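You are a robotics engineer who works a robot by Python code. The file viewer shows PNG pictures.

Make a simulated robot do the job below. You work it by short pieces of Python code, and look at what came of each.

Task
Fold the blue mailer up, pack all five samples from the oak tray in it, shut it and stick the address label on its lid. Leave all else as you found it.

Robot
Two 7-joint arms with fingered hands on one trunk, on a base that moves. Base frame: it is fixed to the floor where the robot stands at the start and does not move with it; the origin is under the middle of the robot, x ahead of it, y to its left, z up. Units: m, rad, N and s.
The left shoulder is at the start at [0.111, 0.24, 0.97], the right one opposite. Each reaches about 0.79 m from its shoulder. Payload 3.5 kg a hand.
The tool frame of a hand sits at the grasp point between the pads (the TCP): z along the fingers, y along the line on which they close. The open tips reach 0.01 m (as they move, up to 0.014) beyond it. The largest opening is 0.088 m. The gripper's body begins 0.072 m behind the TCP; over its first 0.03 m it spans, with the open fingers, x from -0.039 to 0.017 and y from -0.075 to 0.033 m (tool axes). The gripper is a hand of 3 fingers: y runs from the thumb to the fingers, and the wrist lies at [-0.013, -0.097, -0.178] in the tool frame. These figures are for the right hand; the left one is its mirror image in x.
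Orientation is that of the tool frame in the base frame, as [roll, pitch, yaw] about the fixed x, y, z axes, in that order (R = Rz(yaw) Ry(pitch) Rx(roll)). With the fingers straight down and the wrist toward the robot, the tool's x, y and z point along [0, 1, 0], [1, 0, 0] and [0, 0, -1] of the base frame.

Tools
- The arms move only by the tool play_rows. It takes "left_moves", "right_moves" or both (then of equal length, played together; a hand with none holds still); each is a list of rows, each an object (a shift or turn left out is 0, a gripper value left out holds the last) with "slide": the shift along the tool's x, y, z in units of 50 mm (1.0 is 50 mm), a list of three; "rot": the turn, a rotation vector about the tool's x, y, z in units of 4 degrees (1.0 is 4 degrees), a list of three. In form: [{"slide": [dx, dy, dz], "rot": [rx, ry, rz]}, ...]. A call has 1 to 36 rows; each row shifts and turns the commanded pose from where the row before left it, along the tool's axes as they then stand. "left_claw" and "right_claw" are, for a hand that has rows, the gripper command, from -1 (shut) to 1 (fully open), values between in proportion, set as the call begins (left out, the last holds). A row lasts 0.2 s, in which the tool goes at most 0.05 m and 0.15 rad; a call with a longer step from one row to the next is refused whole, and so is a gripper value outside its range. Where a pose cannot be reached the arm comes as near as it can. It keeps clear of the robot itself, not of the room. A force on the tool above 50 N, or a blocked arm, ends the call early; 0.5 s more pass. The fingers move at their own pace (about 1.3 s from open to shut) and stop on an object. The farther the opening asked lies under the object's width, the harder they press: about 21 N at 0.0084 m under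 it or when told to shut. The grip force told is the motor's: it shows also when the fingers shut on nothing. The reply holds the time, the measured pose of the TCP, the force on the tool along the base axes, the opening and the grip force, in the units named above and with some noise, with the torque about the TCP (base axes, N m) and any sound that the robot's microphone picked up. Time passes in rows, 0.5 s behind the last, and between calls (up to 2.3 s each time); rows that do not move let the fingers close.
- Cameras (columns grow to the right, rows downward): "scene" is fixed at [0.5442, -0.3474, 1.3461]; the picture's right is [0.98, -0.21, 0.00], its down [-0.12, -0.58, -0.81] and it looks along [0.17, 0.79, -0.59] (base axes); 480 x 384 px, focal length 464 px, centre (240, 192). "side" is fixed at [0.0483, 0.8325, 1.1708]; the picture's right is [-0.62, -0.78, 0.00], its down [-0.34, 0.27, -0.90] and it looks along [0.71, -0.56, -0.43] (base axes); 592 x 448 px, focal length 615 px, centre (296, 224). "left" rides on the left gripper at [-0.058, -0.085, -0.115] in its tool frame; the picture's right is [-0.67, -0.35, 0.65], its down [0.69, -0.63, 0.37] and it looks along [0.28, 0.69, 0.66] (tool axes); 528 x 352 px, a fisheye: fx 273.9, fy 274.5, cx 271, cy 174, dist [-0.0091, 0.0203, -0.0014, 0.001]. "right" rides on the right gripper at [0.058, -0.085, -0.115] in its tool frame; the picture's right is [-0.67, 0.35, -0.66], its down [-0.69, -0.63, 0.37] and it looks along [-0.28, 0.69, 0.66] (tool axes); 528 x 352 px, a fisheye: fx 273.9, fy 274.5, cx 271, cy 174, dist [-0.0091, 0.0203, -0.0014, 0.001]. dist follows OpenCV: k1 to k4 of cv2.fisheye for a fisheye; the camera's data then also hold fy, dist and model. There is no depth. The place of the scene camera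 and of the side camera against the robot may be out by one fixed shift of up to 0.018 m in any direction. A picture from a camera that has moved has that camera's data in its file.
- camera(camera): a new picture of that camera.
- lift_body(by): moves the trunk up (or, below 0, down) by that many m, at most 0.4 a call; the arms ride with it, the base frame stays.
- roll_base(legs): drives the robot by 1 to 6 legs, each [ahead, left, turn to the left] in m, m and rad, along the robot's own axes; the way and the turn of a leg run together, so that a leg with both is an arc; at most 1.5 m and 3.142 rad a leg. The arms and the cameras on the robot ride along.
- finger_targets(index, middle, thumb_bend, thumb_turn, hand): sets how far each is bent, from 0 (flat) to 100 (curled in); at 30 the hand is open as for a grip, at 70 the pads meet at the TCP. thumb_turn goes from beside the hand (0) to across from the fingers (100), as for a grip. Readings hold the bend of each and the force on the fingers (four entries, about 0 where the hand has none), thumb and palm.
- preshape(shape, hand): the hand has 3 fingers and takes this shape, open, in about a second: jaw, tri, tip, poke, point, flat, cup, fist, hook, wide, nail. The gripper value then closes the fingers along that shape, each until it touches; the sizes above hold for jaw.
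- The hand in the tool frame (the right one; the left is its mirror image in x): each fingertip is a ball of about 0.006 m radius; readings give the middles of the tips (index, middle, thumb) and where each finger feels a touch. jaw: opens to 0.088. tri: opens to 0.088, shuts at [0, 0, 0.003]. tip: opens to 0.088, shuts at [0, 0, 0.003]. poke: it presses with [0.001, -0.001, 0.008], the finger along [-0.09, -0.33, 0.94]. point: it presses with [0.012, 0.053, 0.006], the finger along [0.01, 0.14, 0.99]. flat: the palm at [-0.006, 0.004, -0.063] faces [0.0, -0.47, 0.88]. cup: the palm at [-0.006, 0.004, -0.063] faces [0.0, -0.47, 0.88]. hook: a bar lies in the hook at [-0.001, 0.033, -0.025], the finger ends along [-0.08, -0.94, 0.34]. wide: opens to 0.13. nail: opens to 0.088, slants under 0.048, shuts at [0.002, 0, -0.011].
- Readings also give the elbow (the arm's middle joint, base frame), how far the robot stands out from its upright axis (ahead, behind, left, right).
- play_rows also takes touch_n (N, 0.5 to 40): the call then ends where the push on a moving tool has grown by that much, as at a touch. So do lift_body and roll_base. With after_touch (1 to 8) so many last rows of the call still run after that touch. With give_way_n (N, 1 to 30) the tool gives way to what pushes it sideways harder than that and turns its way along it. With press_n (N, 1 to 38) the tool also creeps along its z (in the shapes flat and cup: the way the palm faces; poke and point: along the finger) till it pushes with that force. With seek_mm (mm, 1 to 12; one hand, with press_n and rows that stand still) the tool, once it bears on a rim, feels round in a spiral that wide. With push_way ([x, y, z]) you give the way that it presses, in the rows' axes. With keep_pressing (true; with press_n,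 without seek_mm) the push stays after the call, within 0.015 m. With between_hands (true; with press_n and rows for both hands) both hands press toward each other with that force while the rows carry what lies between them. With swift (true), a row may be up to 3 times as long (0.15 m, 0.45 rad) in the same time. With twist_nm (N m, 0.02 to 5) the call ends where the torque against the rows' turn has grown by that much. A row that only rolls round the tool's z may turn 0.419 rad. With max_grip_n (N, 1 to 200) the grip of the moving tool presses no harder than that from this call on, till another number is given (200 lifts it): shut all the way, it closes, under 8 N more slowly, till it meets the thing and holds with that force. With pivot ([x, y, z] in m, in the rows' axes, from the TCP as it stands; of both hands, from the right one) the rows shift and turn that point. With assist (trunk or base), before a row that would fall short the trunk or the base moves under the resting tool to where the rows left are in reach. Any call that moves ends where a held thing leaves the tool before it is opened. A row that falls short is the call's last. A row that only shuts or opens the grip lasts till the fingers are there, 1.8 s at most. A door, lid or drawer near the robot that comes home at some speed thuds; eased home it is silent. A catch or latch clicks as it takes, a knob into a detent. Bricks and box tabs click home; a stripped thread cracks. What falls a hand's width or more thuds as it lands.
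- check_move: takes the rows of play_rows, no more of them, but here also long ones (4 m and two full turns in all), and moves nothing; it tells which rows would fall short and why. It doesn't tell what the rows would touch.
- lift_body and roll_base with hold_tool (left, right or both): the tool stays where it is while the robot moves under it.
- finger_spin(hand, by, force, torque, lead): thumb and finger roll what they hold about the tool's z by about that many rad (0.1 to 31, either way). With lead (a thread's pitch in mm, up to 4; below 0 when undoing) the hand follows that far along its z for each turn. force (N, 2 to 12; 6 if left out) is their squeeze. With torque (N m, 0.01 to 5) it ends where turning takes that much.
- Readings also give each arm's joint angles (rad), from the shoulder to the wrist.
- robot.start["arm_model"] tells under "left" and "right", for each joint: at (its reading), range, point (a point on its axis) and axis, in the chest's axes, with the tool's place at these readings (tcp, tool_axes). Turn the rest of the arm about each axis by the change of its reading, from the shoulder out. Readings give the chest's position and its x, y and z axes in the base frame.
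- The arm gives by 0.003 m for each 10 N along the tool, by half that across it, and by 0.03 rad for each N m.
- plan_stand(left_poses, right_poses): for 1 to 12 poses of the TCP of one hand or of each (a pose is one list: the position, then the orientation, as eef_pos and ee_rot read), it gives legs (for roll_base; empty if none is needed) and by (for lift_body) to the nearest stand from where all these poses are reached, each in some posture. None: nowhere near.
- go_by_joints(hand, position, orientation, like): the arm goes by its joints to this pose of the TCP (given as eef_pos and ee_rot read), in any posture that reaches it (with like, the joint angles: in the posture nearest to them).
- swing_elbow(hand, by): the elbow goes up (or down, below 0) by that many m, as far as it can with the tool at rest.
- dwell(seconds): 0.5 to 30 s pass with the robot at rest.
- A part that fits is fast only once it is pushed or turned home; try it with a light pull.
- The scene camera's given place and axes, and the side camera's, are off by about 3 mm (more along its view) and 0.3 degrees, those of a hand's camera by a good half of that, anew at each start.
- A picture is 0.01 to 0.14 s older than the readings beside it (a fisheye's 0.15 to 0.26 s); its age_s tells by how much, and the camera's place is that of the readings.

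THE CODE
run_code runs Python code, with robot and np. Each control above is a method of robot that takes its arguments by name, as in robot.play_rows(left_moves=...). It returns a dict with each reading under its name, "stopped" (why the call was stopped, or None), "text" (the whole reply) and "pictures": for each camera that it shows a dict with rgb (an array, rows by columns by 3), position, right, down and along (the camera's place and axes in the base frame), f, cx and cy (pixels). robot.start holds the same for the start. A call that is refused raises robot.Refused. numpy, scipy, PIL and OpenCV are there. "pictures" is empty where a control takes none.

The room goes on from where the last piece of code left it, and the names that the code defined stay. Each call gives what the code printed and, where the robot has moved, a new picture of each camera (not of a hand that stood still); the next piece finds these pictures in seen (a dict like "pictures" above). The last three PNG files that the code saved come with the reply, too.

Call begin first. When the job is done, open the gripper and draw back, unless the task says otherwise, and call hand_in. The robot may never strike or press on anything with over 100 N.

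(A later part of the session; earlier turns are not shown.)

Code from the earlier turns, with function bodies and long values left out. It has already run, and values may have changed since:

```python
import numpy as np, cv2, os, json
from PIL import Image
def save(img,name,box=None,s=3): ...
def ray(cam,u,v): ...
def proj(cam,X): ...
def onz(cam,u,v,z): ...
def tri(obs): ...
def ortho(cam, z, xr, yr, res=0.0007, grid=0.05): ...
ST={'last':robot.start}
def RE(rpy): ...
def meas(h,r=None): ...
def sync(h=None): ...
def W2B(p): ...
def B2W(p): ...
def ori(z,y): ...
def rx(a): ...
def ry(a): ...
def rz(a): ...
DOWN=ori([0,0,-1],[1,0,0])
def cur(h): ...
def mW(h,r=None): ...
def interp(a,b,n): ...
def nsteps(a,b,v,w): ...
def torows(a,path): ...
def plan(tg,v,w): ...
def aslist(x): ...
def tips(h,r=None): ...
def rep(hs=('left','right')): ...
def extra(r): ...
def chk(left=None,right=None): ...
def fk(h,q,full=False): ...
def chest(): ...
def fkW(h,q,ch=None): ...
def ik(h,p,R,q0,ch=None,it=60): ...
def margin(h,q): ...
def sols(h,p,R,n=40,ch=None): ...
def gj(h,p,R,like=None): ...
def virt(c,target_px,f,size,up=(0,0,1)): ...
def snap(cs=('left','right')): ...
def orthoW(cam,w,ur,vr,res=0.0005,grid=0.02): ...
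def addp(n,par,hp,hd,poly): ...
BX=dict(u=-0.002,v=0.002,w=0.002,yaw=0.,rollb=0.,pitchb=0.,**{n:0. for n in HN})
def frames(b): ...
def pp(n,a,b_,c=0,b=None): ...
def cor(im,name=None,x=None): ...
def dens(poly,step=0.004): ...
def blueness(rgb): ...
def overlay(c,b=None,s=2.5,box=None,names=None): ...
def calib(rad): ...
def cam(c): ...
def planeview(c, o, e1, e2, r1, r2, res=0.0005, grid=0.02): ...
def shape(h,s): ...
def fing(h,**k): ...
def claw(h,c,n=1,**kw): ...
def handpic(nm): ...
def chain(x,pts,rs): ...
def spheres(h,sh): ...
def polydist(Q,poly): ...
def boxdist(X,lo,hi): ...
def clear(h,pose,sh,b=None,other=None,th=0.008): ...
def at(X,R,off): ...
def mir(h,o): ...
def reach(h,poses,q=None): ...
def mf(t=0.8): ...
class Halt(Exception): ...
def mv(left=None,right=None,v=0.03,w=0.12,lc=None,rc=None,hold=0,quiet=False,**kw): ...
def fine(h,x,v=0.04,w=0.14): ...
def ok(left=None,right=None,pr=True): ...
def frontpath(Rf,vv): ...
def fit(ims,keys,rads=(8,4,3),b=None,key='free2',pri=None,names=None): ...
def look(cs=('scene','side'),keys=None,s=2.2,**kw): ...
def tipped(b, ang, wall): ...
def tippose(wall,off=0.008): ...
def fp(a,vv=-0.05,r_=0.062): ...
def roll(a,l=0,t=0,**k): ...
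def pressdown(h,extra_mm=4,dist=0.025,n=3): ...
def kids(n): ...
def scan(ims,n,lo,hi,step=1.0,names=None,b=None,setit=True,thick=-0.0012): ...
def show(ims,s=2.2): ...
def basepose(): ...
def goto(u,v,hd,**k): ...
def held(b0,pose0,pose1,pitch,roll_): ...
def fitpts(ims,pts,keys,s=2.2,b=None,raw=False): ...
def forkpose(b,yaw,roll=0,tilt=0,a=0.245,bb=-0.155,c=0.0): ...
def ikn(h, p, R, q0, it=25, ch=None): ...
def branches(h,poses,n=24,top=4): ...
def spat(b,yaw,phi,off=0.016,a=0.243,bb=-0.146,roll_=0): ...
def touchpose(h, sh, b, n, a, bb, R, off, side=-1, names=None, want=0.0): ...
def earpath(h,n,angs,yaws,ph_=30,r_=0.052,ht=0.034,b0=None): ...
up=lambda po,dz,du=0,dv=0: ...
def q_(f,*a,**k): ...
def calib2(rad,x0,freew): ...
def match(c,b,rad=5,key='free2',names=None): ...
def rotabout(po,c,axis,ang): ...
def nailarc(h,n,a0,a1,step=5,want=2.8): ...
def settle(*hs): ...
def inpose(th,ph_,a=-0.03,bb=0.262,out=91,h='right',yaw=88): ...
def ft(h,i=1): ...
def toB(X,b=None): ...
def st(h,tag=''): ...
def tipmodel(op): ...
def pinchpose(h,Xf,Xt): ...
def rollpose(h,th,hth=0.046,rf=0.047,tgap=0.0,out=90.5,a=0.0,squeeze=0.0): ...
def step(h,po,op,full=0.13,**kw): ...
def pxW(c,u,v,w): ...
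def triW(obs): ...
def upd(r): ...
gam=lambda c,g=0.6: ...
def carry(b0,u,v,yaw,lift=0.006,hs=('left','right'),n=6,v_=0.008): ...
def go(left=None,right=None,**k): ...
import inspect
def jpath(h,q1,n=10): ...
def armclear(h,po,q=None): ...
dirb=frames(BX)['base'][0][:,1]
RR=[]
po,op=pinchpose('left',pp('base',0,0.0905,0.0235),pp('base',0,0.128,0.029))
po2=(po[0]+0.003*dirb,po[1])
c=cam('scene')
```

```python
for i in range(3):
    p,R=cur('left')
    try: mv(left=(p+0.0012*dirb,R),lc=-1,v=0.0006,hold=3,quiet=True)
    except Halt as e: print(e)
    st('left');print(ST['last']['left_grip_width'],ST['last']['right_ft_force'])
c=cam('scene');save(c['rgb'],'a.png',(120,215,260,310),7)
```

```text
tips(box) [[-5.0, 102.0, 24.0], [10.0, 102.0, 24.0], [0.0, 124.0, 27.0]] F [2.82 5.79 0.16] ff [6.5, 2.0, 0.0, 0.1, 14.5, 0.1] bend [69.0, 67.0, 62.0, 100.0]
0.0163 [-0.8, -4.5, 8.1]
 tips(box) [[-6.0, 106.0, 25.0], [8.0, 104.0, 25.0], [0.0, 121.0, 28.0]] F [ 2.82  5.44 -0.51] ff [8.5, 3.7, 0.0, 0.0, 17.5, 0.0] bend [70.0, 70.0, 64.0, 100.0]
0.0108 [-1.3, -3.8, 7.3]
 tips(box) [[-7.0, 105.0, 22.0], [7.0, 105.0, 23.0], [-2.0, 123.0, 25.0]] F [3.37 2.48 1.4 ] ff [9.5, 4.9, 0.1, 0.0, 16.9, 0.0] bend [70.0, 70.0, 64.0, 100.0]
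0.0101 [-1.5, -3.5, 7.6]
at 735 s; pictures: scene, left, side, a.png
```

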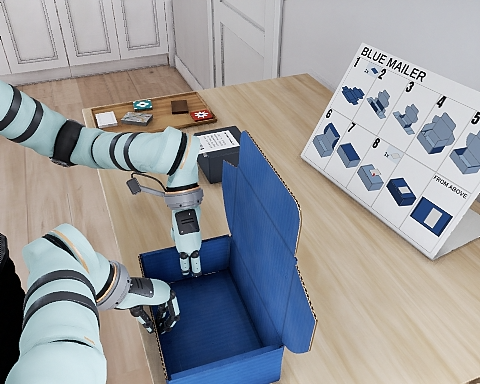

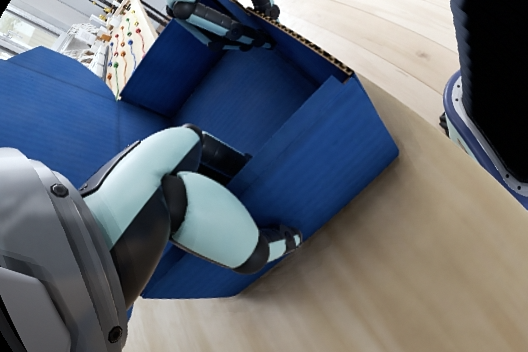

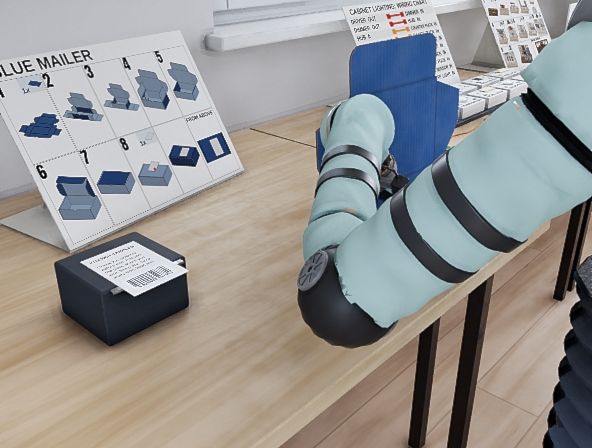

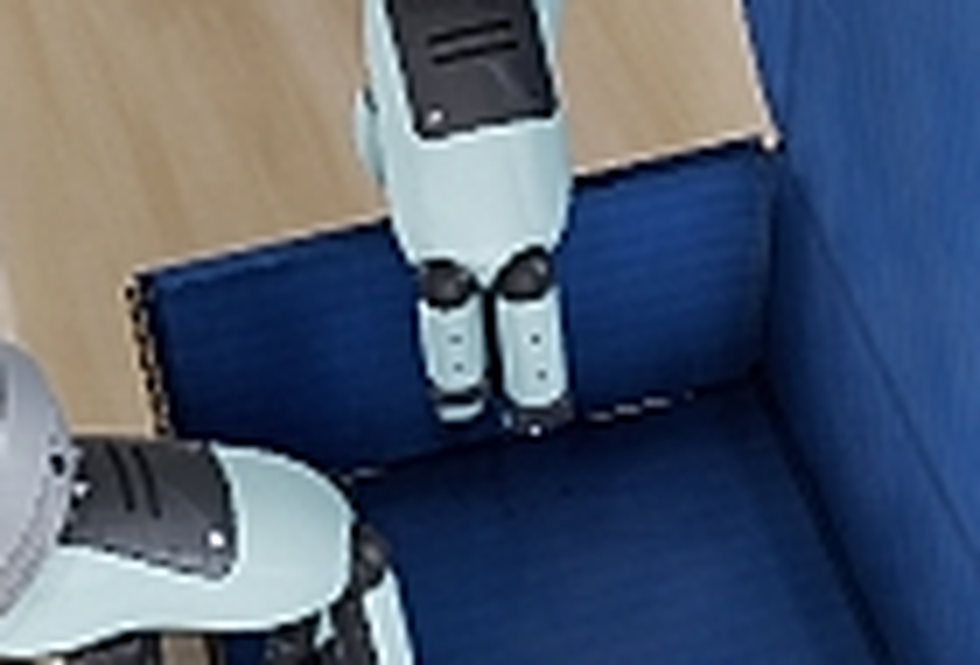

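```python
p,R=cur('left')
try: mv(left=(p+0.0012*dirb,R),lc=-1,v=0.0006,hold=5,quiet=True)
except Halt as e: print(e)
st('left');print(ST['last']['left_grip_width'])
for op in (0.008,0.013,0.02,0.03):
    try: claw('left',op/0.13*2-1,3)
    except Halt as e: print(e)
    st('left','%.3f'%op);print(ST['last']['left_grip_width'])
c=cam('scene');save(c['rgb'],'a.png',(120,215,260,310),7)
```

```text
tips(box) [[-7.0, 106.0, 23.0], [7.0, 105.0, 24.0], [-2.0, 124.0, 25.0]] F [ 0.57 -1.43  1.16] ff [11.5, 5.5, 0.1, 0.1, 15.9, 0.1] bend [70.0, 70.0, 65.0, 100.0]
0.0099
  SOUND: heard: click, click
['heard: click, click']
0.008 tips(box) [[-7.0, 105.0, 23.0], [7.0, 105.0, 23.0], [-3.0, 123.0, 27.0]] F [ 0.34 -1.33  1.86] ff [3.5, 1.9, 0.0, 0.0, 4.6, 0.1] bend [69.0, 68.0, 66.0, 100.0]
0.011
0.013 tips(box) [[-7.0, 105.0, 22.0], [8.0, 103.0, 22.0], [-2.0, 125.0, 25.0]] F [ 0.09 -0.72  0.75] ff [0.7, 0.2, 0.0, 0.1, 0.5, 0.0] bend [67.0, 67.0, 65.0, 100.0]
0.0126
  SOUND: heard: click, click
['heard: click, click']
0.020 tips(box) [[-7.0, 98.0, 19.0], [6.0, 98.0, 21.0], [-2.0, 131.0, 26.0]] F [-0.15  0.19  0.  ] ff [0.0, 0.1, 0.0, 0.0, 0.0, 0.0] bend [61.0, 61.0, 62.0, 100.0]
0.0182
0.030 tips(box) [[-6.0, 94.0, 19.0], [7.0, 94.0, 20.0], [-2.0, 135.0, 26.0]] F [-0.27 -0.12 -0.19] ff [0.1, 0.0, 0.0, 0.1, 0.0, 0.1] bend [56.0, 57.0, 57.0, 100.0]
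0.0269
at 743 s; pictures: scene, left, side, a.png
```

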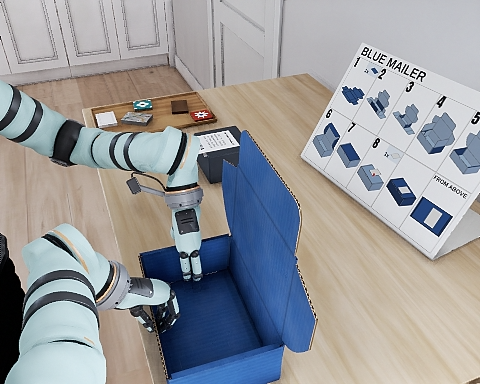

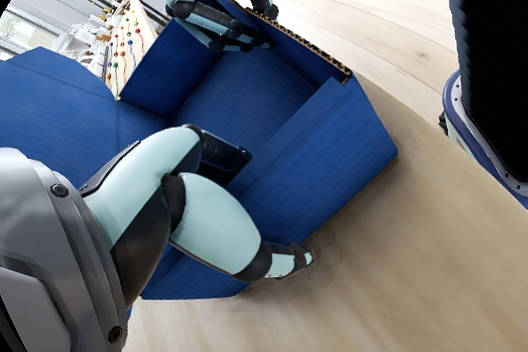

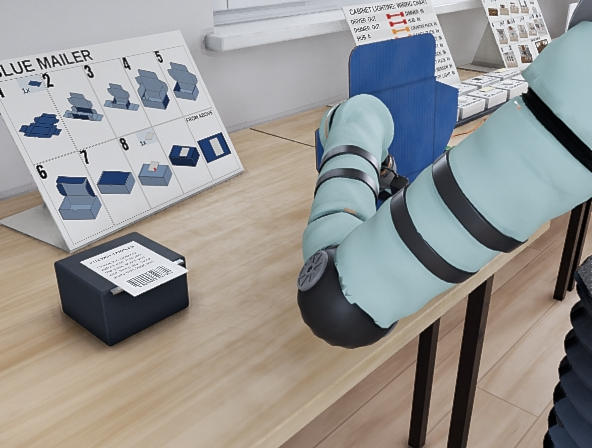

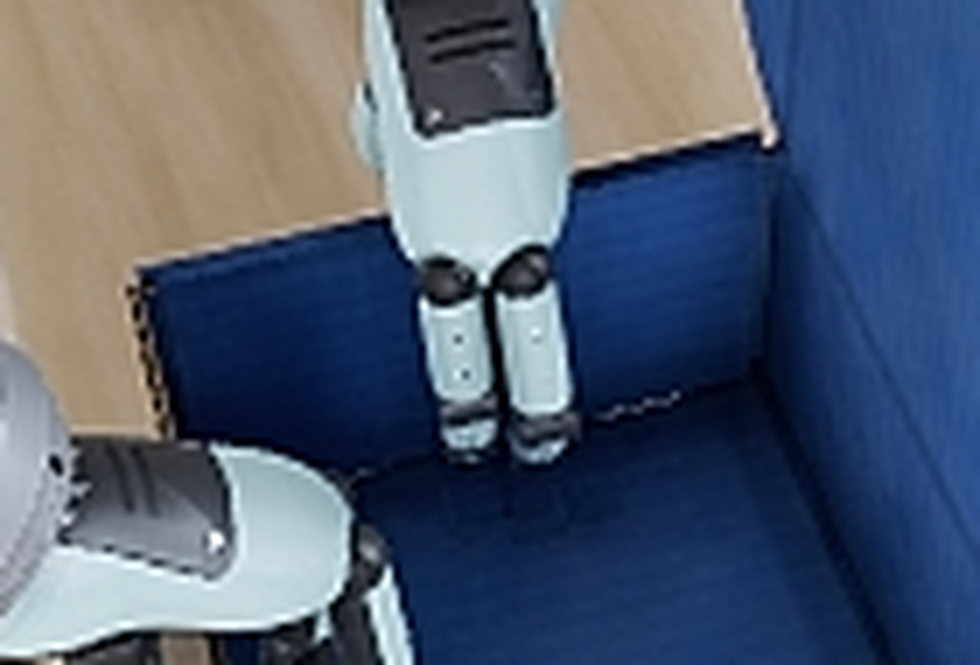

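```python
settle('left')
p,R=cur('left')
go(left=[(p+[0,0,0.04]-0.002*dirb,R),(p+[0,0,0.085],R)],v=0.012)
go(right=up(cur('right'),0.003),v=0.002)
claw('right',-0.3,5)
settle()
go(right=[up(cur('right'),0.07)],left=[up(cur('left'),0.03,-0.04,0.06)],v=0.015)
BX['back']=88
ims=look(('scene','right','left'),keys=['u','v','yaw','back','lid','wingL','wingR'],rads=(10,6,3),names=['tuck','wingL','wingR','lid'])
```

```text
{'u': -0.0151, 'v': -0.1192, 'yaw': -2.9, 'back': 89.6, 'lid': -4.1, 'wingL': 0.8, 'wingR': 1.1} med res 0.27 {'tuck': 109, 'lid': 5, 'wingR': 93, 'wingL': 58}
at 752 s; pictures: scene, right, left, side, a.png, b.png, c.png
```

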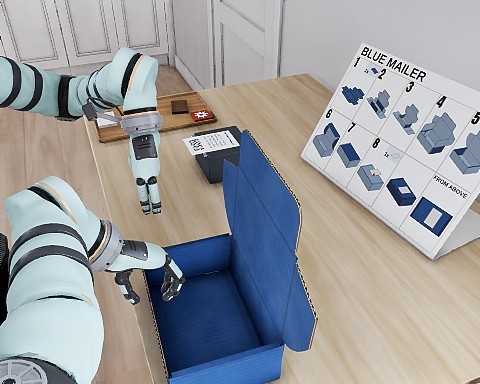

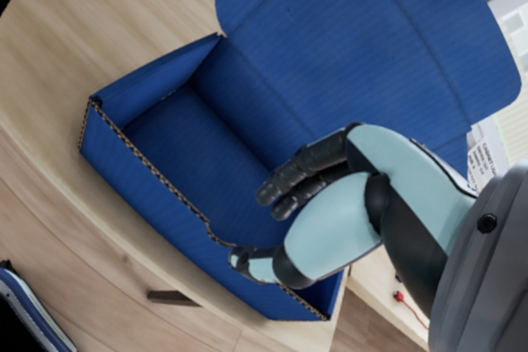

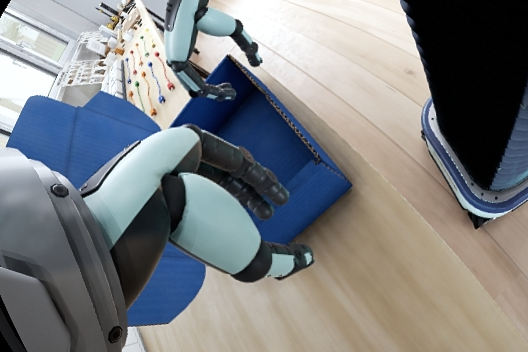

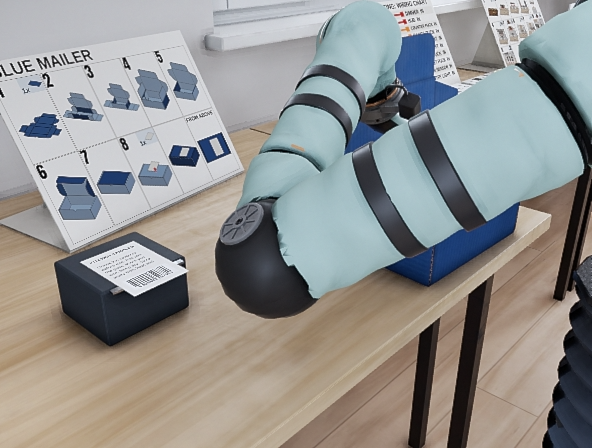

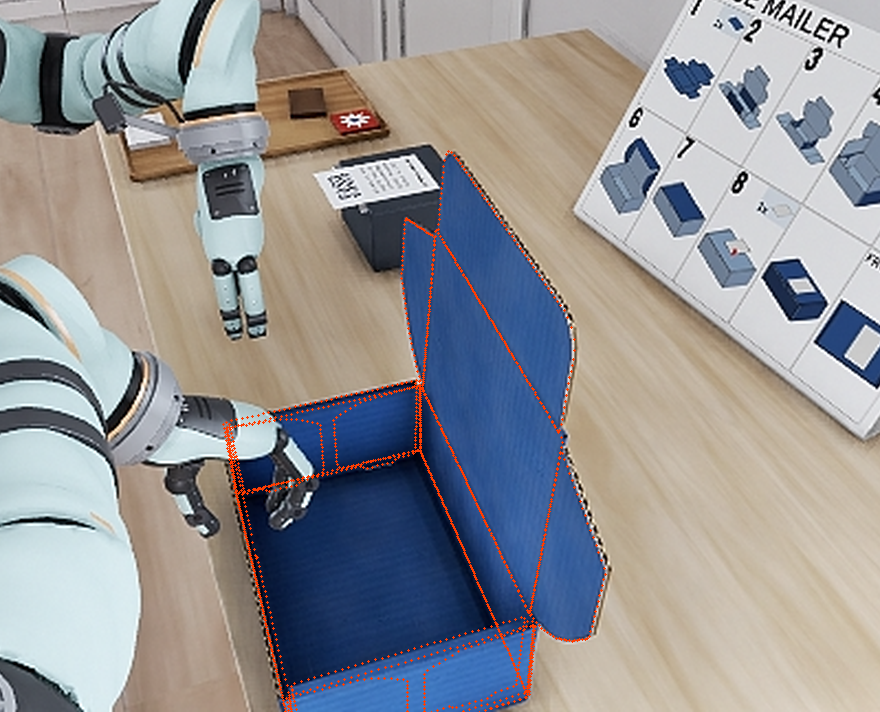

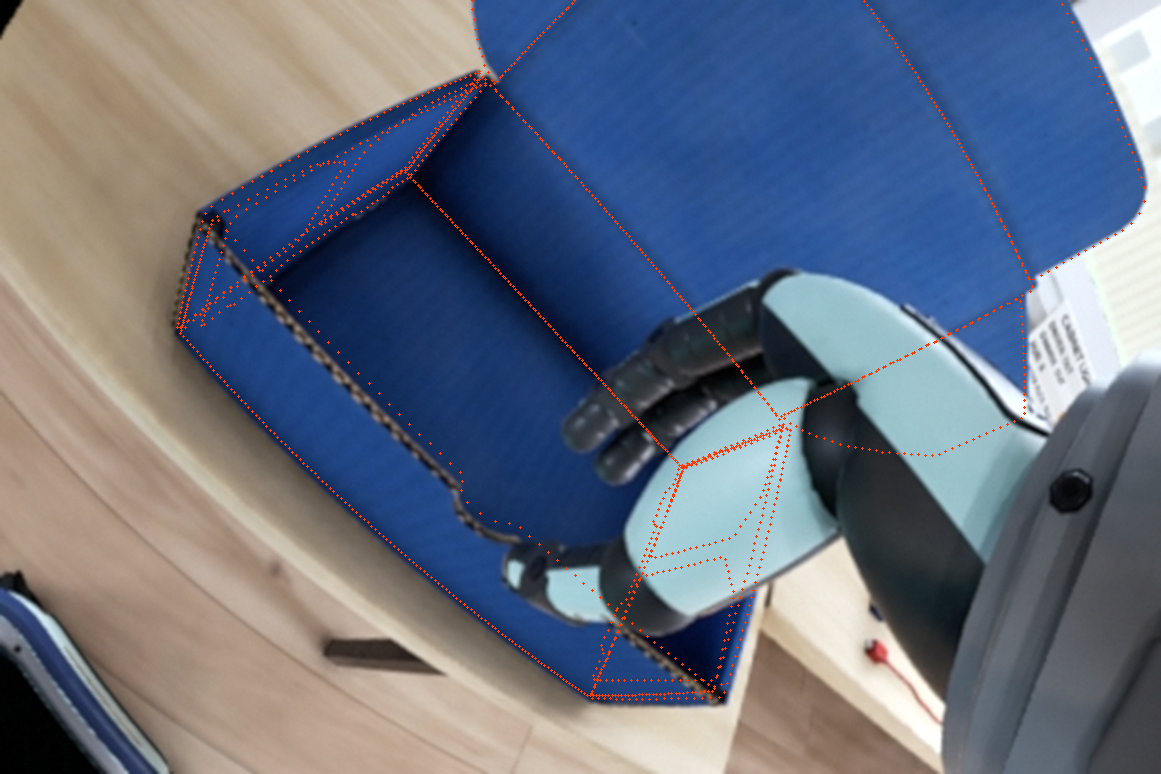

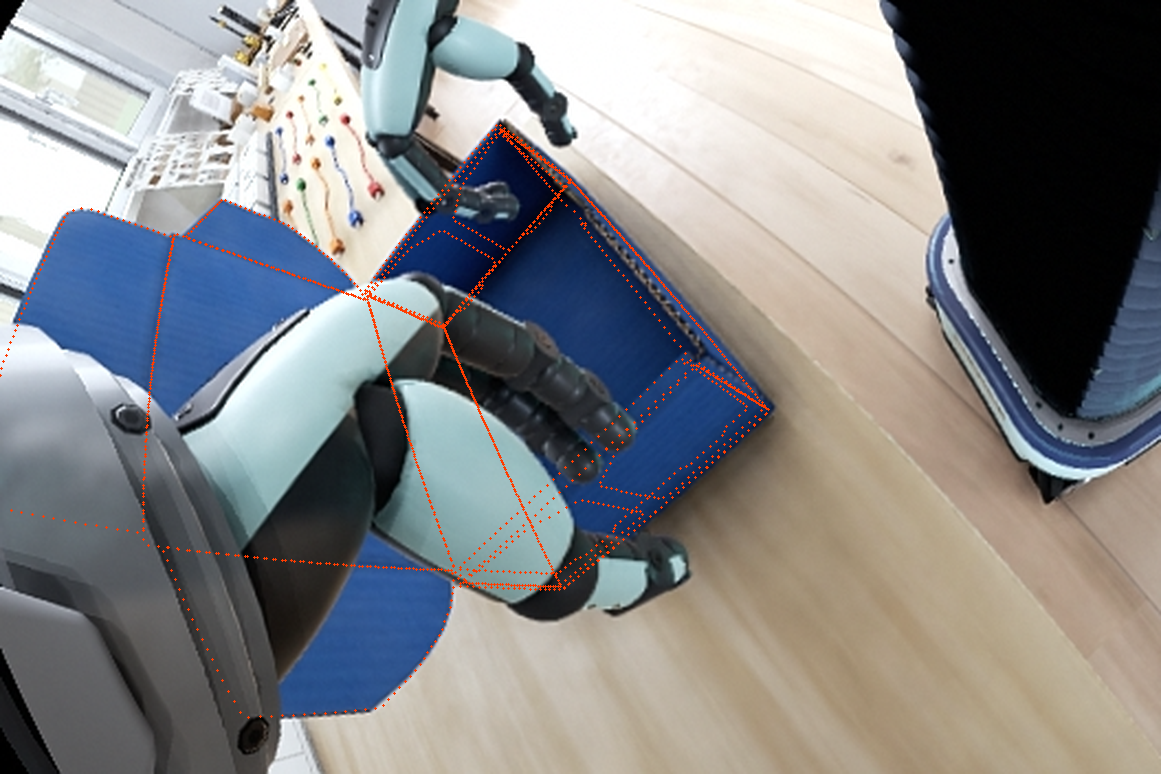

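```python
BX['front']=89.5
go(right=[up(cur('right'),0.05),(np.array([-0.14,-0.33,0.19]),rz(-12)@DOWN)],v=0.03)
shape('left','jaw')
go(left=[(np.array([-0.06,0.2,0.19]),rz(-35)@DOWN)],v=0.03)
print(ST['last']['left_joint angles'],ST['last']['right_joint angles'],ST['last']['stands out'])
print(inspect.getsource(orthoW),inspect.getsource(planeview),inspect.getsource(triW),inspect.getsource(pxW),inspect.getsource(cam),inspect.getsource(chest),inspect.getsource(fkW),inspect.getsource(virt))
c=cam('scene');save(c['rgb'],'a.png',(80,80,230,150),7)
```

```text
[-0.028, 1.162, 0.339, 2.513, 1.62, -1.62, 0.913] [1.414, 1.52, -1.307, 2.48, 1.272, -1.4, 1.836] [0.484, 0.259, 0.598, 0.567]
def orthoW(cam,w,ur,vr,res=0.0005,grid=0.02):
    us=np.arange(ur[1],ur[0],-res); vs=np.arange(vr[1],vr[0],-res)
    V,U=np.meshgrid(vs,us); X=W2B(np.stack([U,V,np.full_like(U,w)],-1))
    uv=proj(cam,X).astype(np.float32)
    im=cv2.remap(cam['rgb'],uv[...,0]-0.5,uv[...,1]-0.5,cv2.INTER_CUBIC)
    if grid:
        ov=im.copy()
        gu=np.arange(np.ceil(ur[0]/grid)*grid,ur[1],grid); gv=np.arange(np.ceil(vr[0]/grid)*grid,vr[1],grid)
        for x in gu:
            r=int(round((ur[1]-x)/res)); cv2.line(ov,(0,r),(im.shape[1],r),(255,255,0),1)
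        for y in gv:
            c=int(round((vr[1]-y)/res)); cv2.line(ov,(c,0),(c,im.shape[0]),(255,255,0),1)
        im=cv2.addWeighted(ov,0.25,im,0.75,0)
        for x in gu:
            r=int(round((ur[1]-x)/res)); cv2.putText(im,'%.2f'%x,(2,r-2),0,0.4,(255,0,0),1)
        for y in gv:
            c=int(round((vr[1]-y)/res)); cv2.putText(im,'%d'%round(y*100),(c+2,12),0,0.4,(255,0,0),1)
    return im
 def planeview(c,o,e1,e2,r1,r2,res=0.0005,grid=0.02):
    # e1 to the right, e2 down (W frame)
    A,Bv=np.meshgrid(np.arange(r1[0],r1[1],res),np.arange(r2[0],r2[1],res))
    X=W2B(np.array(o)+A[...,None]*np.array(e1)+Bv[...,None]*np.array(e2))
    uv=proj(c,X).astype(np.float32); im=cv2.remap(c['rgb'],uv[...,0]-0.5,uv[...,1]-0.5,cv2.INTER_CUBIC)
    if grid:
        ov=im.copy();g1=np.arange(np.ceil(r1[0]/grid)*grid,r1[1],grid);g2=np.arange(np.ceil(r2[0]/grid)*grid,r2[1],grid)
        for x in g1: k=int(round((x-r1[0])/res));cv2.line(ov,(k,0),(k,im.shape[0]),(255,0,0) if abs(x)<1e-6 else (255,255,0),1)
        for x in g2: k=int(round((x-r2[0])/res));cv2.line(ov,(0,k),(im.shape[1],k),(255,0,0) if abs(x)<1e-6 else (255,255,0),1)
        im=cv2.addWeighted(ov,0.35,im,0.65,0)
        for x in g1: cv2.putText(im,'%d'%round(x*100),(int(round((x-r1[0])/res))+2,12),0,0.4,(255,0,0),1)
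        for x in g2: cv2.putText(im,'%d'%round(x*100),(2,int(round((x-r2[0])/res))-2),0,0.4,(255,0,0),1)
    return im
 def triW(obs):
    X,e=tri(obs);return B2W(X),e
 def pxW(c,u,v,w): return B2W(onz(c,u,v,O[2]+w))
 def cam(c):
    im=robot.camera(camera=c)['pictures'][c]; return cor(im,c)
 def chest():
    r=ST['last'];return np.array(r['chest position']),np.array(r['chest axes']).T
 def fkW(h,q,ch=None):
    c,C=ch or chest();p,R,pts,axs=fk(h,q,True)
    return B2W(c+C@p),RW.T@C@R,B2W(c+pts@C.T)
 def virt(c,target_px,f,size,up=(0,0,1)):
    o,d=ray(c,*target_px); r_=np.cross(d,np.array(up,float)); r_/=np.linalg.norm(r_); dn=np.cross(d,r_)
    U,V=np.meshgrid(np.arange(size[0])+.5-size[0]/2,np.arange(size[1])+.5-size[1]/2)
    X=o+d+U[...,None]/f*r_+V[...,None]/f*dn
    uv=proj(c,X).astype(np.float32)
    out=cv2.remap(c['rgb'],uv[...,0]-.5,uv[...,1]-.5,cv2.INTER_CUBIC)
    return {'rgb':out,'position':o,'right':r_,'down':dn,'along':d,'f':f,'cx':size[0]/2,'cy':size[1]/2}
at 759 s; pictures: scene, right, left, side, a.png
```

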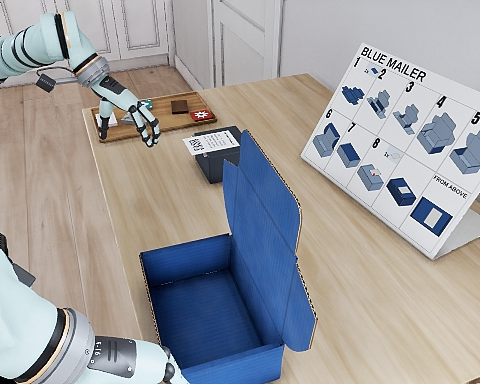

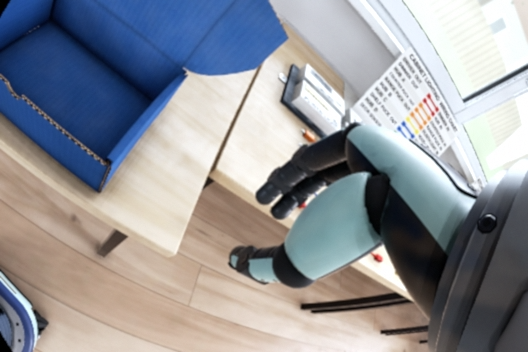

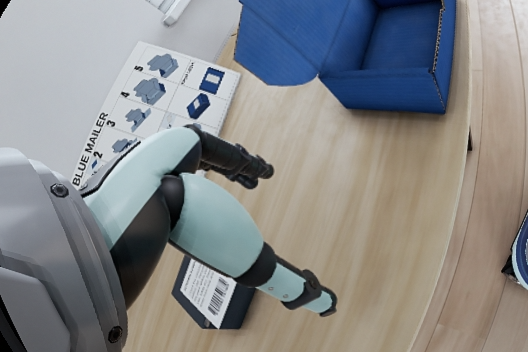

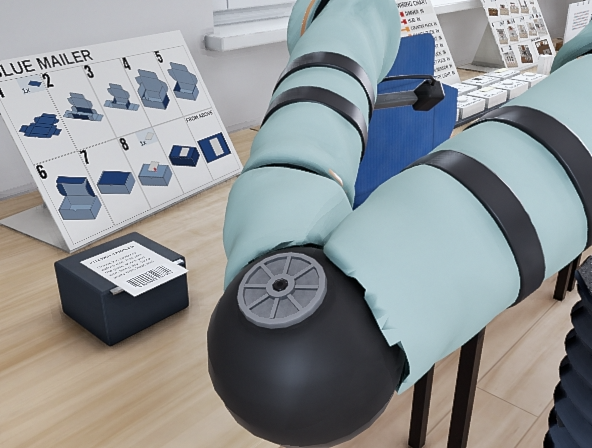

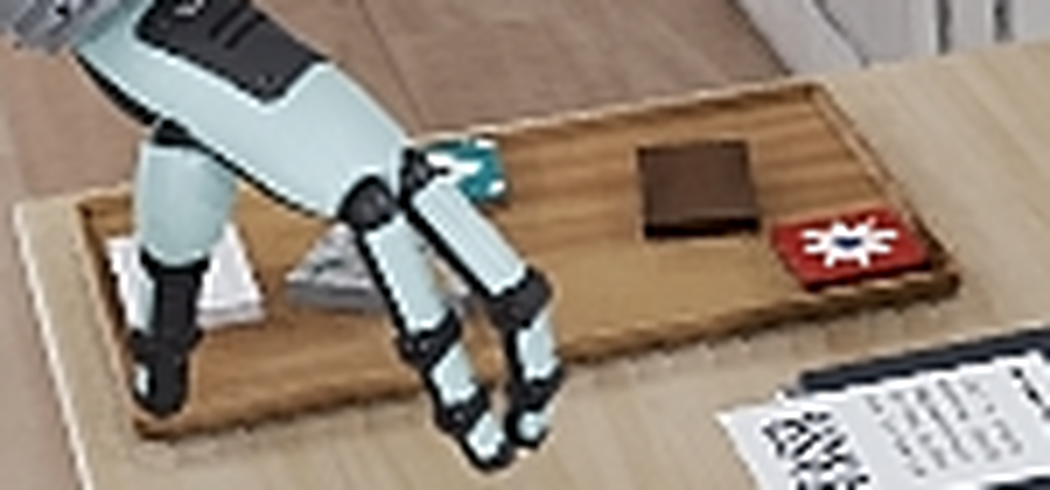

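```python
def rf_(a,l,w):
    p,h=basepose();return np.r_[p+rz(h)[:2,:2]@np.array([a,l]),w]
p,h=basepose()
path=[(rf_(0.38,-0.45,0.14),rz(h-25)@DOWN),(rf_(0.16,-0.60,0.08),rz(h-60)@DOWN)]
print(path);reach('right',path);print(ok(right=path))
```

```text
[(array([-0.2503, -0.533 ,  0.14  ]), array([[ 0.6491,  0.7607,  0.    ],
       [ 0.7607, -0.6491,  0.    ],
       [ 0.    ,  0.    , -1.    ]])), (array([-0.5024, -0.6188,  0.08  ]), array([[ 0.968 ,  0.2508,  0.    ],
       [ 0.2508, -0.968 ,  0.    ],
       [ 0.    ,  0.    , -1.    ]]))]
    [ 1.07  2.05 -1.45  2.35  0.89 -0.87  1.85] e 0.0000 elbow [-0.56 -0.52  0.49]
    [ 1.04  2.33 -2.17  2.22  0.05 -0.64  2.69] e 0.0000 elbow [-0.62 -0.48  0.53]
True
at 759 s; pictures: scene, side
```

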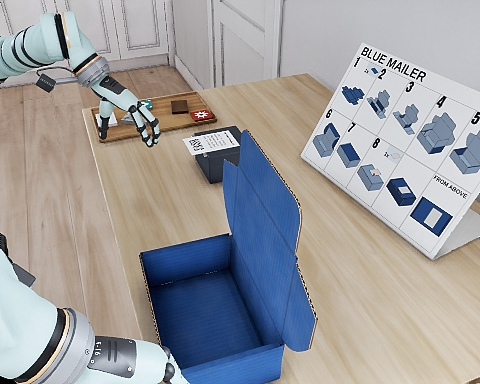

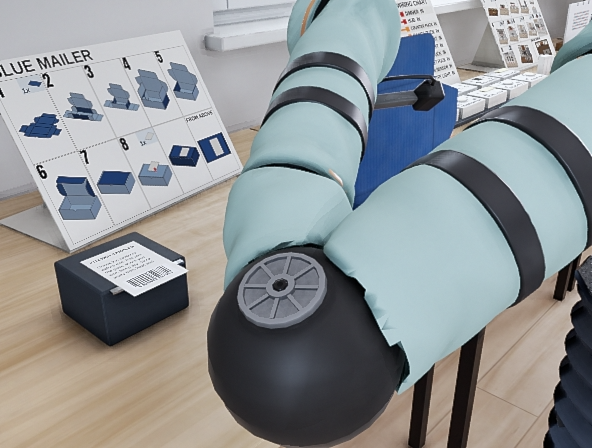

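```python
go(right=path[:1],v=0.04)
for q in ([0.1,0.5,-0.2,1.3,0.5,-0.8,0.8],[-0.1,0.45,0,1.5,0.3,-0.9,1.0],[-0.2,0.5,0.2,1.6,0.6,-1.2,1.2]):
    p,R,pts=fkW('right',np.array(q));bp,h=basepose()
    print(q,'tcp robot frame',np.round(rz(-h)@(p-np.r_[bp,0]),2),'z',np.round(R[:,2],2),'y',np.round(R[:,1],2),'elbow',np.round(rz(-h)@(pts[3]-np.r_[bp,0]),2))
jpath('right',[-0.2,0.5,0.2,1.6,0.6,-1.2,1.2])
```

```text
[0.1, 0.5, -0.2, 1.3, 0.5, -0.8, 0.8] tcp robot frame [ 0.4  -0.37 -0.22] z [-0.09  0.15 -0.98] y [ 0.8  -0.58 -0.16] elbow [ 0.08 -0.38  0.11]
[-0.1, 0.45, 0, 1.5, 0.3, -0.9, 1.0] tcp robot frame [ 0.34 -0.44 -0.19] z [-0.06  0.06 -1.  ] y [ 0.64 -0.76 -0.09] elbow [ 0.01 -0.37  0.11]
[-0.2, 0.5, 0.2, 1.6, 0.6, -1.2, 1.2] tcp robot frame [ 0.29 -0.5  -0.16] z [-0.05  0.23 -0.97] y [ 0.31 -0.92 -0.24] elbow [-0.02 -0.39  0.13]
   0.0 tcp [-0.25 -0.53  0.14] elbow [-0.56 -0.52  0.49] wrist [-0.34 -0.48  0.32]
   0.1 tcp [-0.21 -0.52  0.12] elbow [-0.53 -0.54  0.46] wrist [-0.3  -0.47  0.3 ]
   0.2 tcp [-0.17 -0.5   0.1 ] elbow [-0.5  -0.55  0.43] wrist [-0.27 -0.46  0.28]
   0.3 tcp [-0.14 -0.48  0.08] elbow [-0.49 -0.55  0.38] wrist [-0.25 -0.45  0.25]
   0.4 tcp [-0.12 -0.47  0.07] elbow [-0.48 -0.55  0.33] wrist [-0.23 -0.45  0.23]
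   0.5 tcp [-0.11 -0.47  0.05] elbow [-0.49 -0.54  0.29] wrist [-0.23 -0.45  0.21]
   0.6 tcp [-0.11 -0.48  0.02] elbow [-0.5  -0.52  0.24] wrist [-0.23 -0.45  0.18]
   0.7 tcp [-0.13 -0.51 -0.02] elbow [-0.52 -0.49  0.2 ] wrist [-0.24 -0.47  0.15]
   0.8 tcp [-0.18 -0.53 -0.06] elbow [-0.55 -0.46  0.17] wrist [-0.27 -0.49  0.12]
   0.9 tcp [-0.25 -0.55 -0.11] elbow [-0.58 -0.42  0.14] wrist [-0.32 -0.5   0.08]
   1.0 tcp [-0.35 -0.56 -0.16] elbow [-0.62 -0.37  0.13] wrist [-0.39 -0.51  0.04]
at 760 s; pictures: scene, right, side
```

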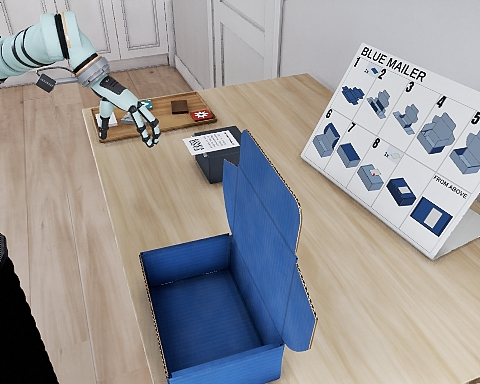

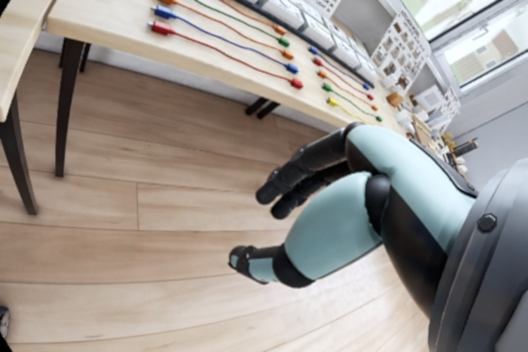

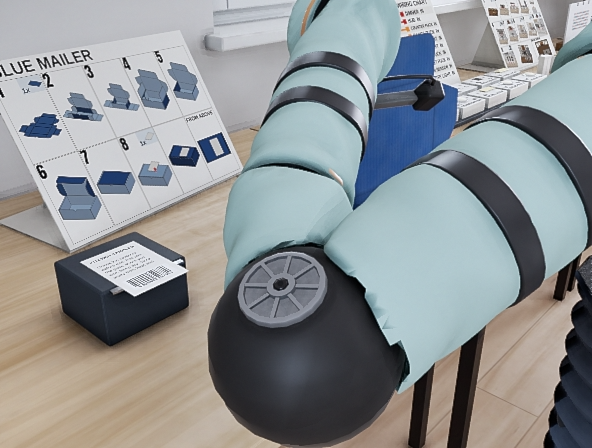

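```python
goto(-0.70,0.05,0)
QREST=np.array([-0.35,0.45,0.1,1.2,0.5,-0.7,1.0])
p,R,pts=fkW('right',QREST);bp,h=basepose();print(np.round(rz(-h)@(p-np.r_[bp,0]),2));jpath('right',QREST,5)
gj('right',p,R,like=QREST)
print(cur('left'),ST['last']['stands out'])
# left hand: up and forward of its shoulder, clear of the lid
go(left=[(rf_(0.52,0.33,0.20),rz(-10)@DOWN)],v=0.04)
print(ST['last']['left_joint angles'],ST['last']['left_elbow'])
goto(-0.70,0.28,0);goto(-0.44,0.28,0)
print(cur('left'),cur('right'))
c=cam('left');Image.fromarray(orthoW(c,0.01,(-0.14,0.28),(0.50,0.82),res=0.0005)).save('a.png')
```

```text
base at [-0.6932  0.0514] heading 0.3 None []
[ 0.1  -0.5  -0.28]
   0.0 tcp [-0.32 -0.39  0.14] elbow [-0.61 -0.47  0.49] wrist [-0.41 -0.37  0.32]
   0.2 tcp [-0.25 -0.36  0.08] elbow [-0.55 -0.48  0.42] wrist [-0.35 -0.35  0.26]
   0.4 tcp [-0.21 -0.34  0.02] elbow [-0.54 -0.48  0.32] wrist [-0.32 -0.35  0.19]
   0.6 tcp [-0.23 -0.36 -0.07] elbow [-0.58 -0.45  0.23] wrist [-0.34 -0.37  0.1 ]
   0.8 tcp [-0.34 -0.42 -0.18] elbow [-0.66 -0.4   0.16] wrist [-0.42 -0.41  0.01]
   1.0 tcp [-0.59 -0.45 -0.28] elbow [-0.76 -0.32  0.14] wrist [-0.6  -0.42 -0.08]
[] q [-0.351, 0.447, 0.105, 1.197, 0.504, -0.696, 0.988] want [-0.35  0.45  0.1   1.2   0.5  -0.7   1.  ] e 0.0001
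  r p [-0.5858 -0.4496 -0.2783] err [-0.1  0.6 -0. ] rot err 0.1 F [-0.8 -0.2  0. ] w 0.0308 gf 0.1 ff [0.0, 0.0, 0.0, 0.1, 0.0, 0.1]
(array([-0.334 ,  0.3586,  0.1894]), array([[ 0.3286,  0.9445,  0.0002],
       [ 0.9444, -0.3286, -0.0043],
       [-0.004 ,  0.0016, -1.    ]])) [0.431, 0.255, 0.598, 0.559]
[0.586, 1.134, -0.113, 1.984, 1.529, -1.66, 0.923] [0.0093, 0.7003, 0.9941]
base at [-0.7033  0.2686] heading 0.2 None []
base at [-0.4368  0.2825] heading -0.7 None []
(array([0.0919, 0.6067, 0.1979]), array([[ 0.1917,  0.9815,  0.0018],
       [ 0.9815, -0.1917,  0.0007],
       [ 0.001 ,  0.0016, -1.    ]])) (array([-0.3297, -0.22  , -0.2787]), array([[ 0.8535,  0.4652, -0.2347],
       [ 0.5162, -0.8162,  0.2594],
       [-0.0709, -0.3426, -0.9368]]))
at 771 s; pictures: scene, right, left, side, a.png
```

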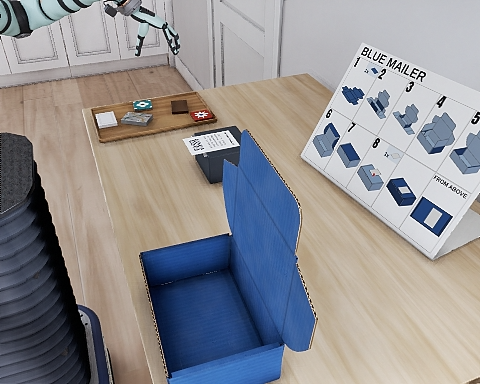

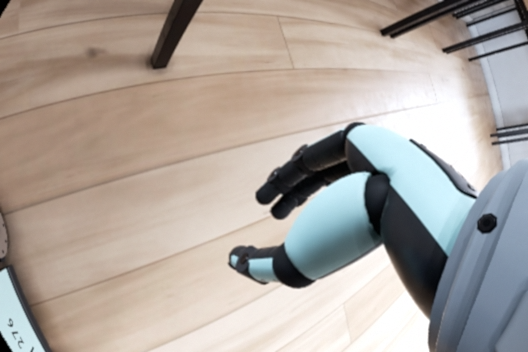

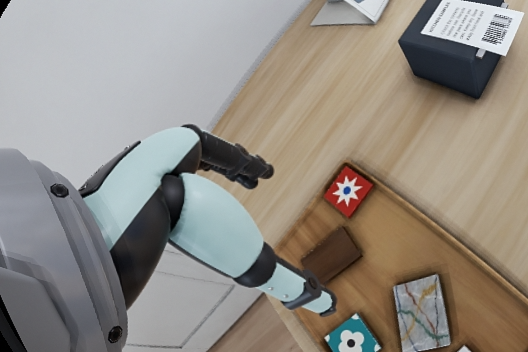

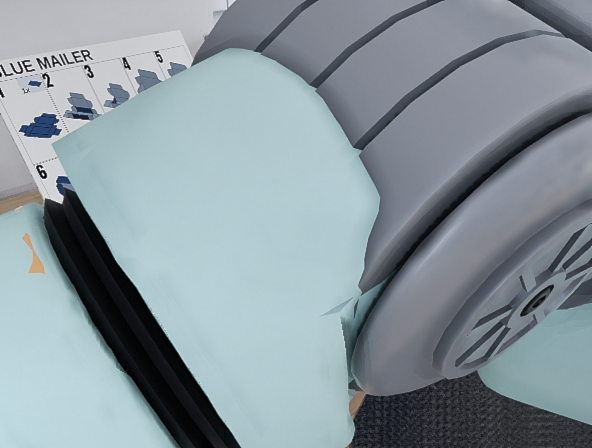

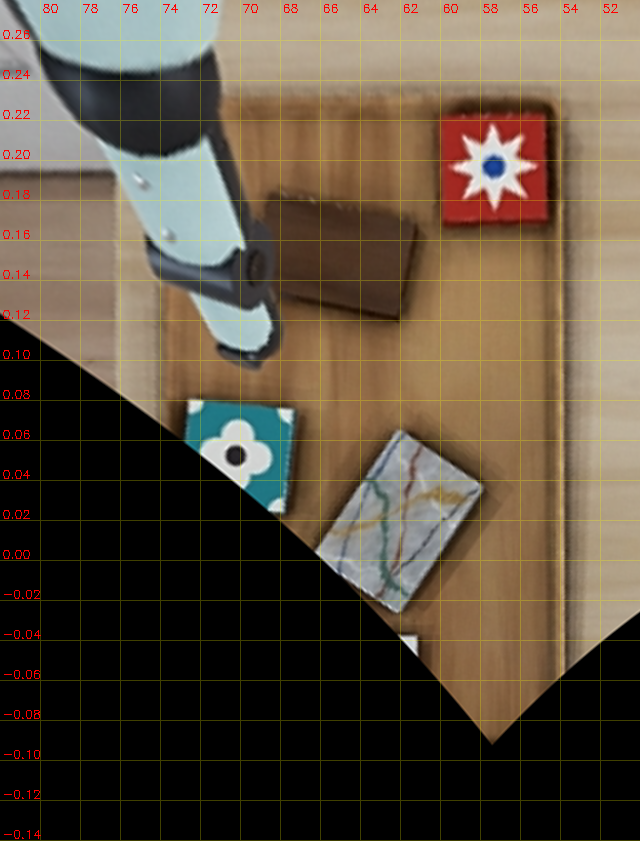

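```python
VW=[c]
for p,R in [((0.10,0.74,0.13),rz(0)@DOWN),((0.0,0.76,0.14),rz(0)@DOWN),((-0.08,0.78,0.13),rz(0)@DOWN),((0.14,0.66,0.08),rz(0)@DOWN)]:
    go(left=[(np.array(p),R)],v=0.04);upd(robot.dwell(seconds=0.6));VW.append(cam('left'))
ims=[orthoW(c_,0.015,(-0.13,0.25),(0.52,0.78),res=0.0006) for c_ in VW[1:]]
Image.fromarray(np.hstack(ims[:2])).save('a.png');Image.fromarray(np.hstack(ims[2:])).save('b.png')
Image.fromarray(np.vstack([np.hstack([v['rgb'] for v in VW[1:3]]),np.hstack([v['rgb'] for v in VW[3:5]])])).save('c.png')
```

```text
at 780 s; pictures: scene, left, side, a.png, b.png, c.png
```

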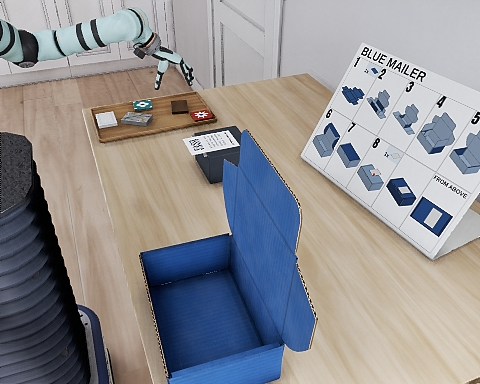

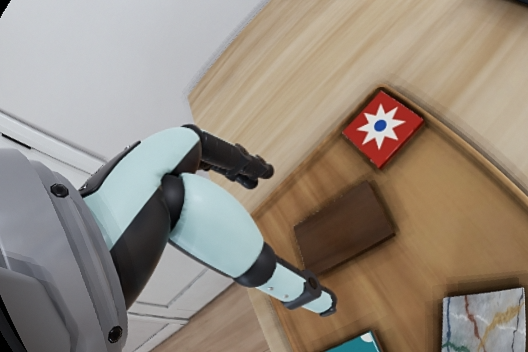

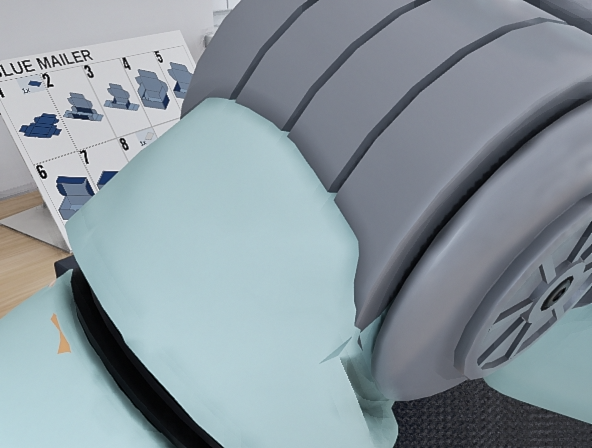

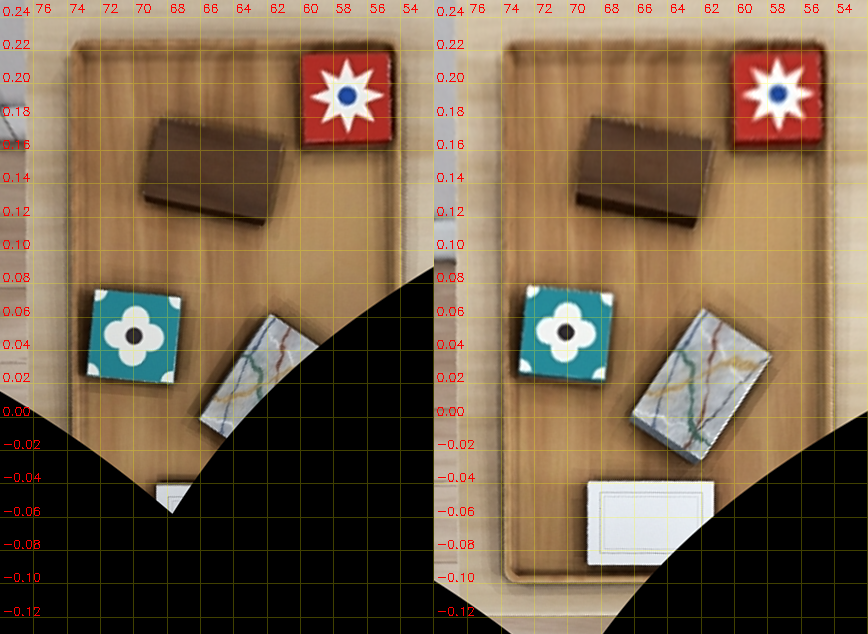

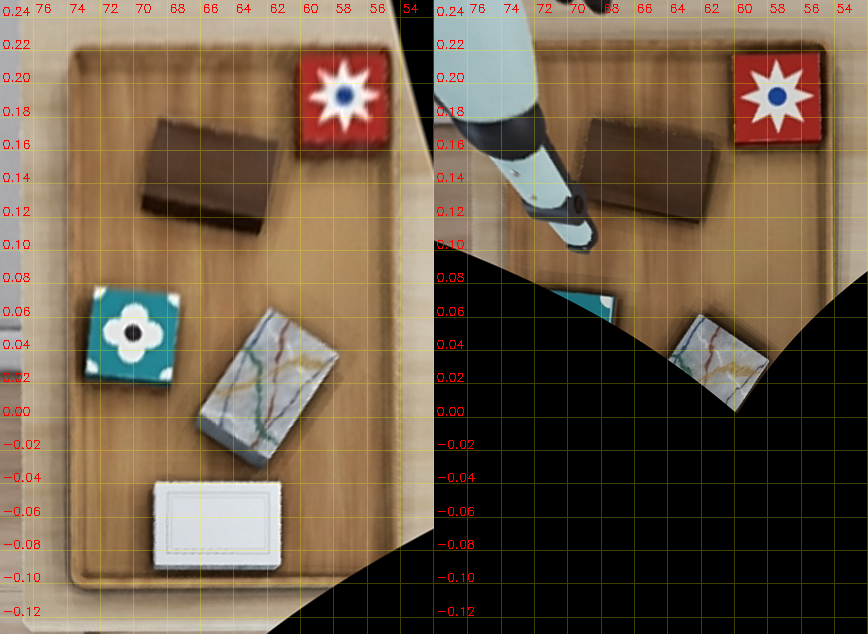

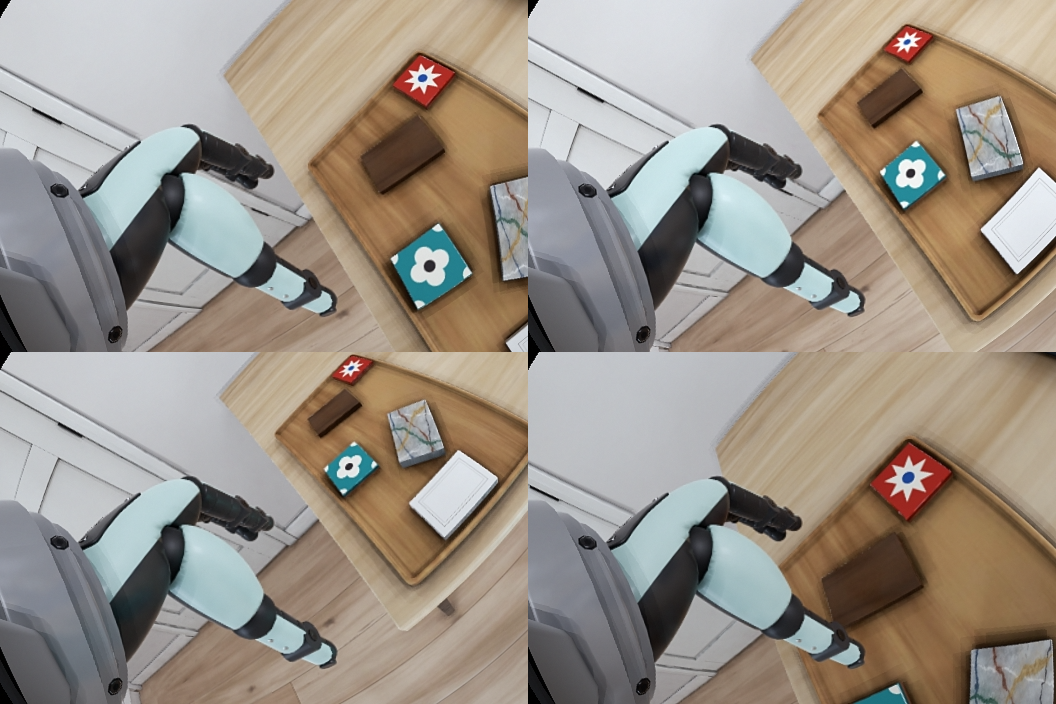

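```python
def patch(c,w,uc,vc,h1,h2,yaw=0,res=0.0005):
    A,Bq=np.meshgrid(np.arange(-h1,h1,res),np.arange(-h2,h2,res),indexing='ij');Q=rz(yaw)
    X=np.array([uc,vc,w])+A[...,None]*Q[:,0]+Bq[...,None]*Q[:,1]
    uv=proj(c,W2B(X)).astype(np.float32);H,Wd=c['rgb'].shape[:2]
    val=(uv[...,0].min()>1)and(uv[...,0].max()<Wd-1)and(uv[...,1].min()>1)and(uv[...,1].max()<H-1)
    return cv2.remap(c['rgb'],uv[...,0]-0.5,uv[...,1]-0.5,cv2.INTER_CUBIC).astype(float),val
def hscan(views,uc,vc,h1,h2,yaw=0,ws=np.arange(-0.004,0.04,0.0005)):
    sc=[]
    for w in ws:
        P=[patch(c,w,uc,vc,h1,h2,yaw) for c in views];P=[cv2.GaussianBlur(p,(0,0),1.5)-cv2.GaussianBlur(p,(0,0),10) for p,v in P if v]
        P=[(p-p.mean((0,1)))/np.linalg.norm(p-p.mean((0,1))) for p in P]
        sc.append(np.mean([(a*b).sum() for i,a in enumerate(P) for b in P[:i]]) if len(P)>1 else -1)
    i=int(np.argmax(sc));return round(float(ws[i]),4),round(sc[i],2),len(P)
print('red',hscan(VW,0.192,0.573,0.024,0.024))
print('teal',hscan(VW[1:4],0.049,0.70,0.024,0.024,-4))
print('marble',hscan([VW[0],VW[2],VW[3]],0.02,0.62,0.03,0.02,-35))
print('brown',hscan(VW[1:4],0.15,0.652,0.018,0.03,-13))
print('brown far edge',hscan(VW[1:5],0.172,0.648,0.01,0.025,-13))
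print('white',hscan(VW[2:4],-0.055,0.665,0.02,0.018))
print('floor1',hscan(VW[1:4],0.105,0.70,0.015,0.022),'floor2',hscan(VW[1:5],0.11,0.585,0.025,0.02),'floor3',hscan(VW[1:4],0.195,0.69,0.012,0.03))
print('table',hscan(VW[1:5],0.27,0.62,0.025,0.04),hscan(VW[1:5],0.2,0.51,0.04,0.02))
print('far rim outer edge',hscan(VW[1:4],0.225,0.67,0.005,0.04))
save(VW[4]['rgb'],'a.png',(320,70,450,190),8);save(VW[1]['rgb'],'b.png',(290,35,480,200),6)
```

```text
red (0.015, np.float64(0.82), 4)
teal (0.017, np.float64(0.87), 3)
marble (0.0175, np.float64(0.93), 3)
brown (0.016, np.float64(0.85), 3)
brown far edge (0.012, np.float64(0.89), 4)
white (0.014, np.float64(0.99), 2)
floor1 (0.0055, np.float64(0.82), 3) floor2 (0.008, np.float64(0.6), 4) floor3 (0.0085, np.float64(0.76), 3)
table (0.0, np.float64(0.83), 3) (0.0135, np.float64(0.94), 2)
far rim outer edge (0.0135, np.float64(0.92), 3)
at 780 s; pictures: a.png, b.png
```

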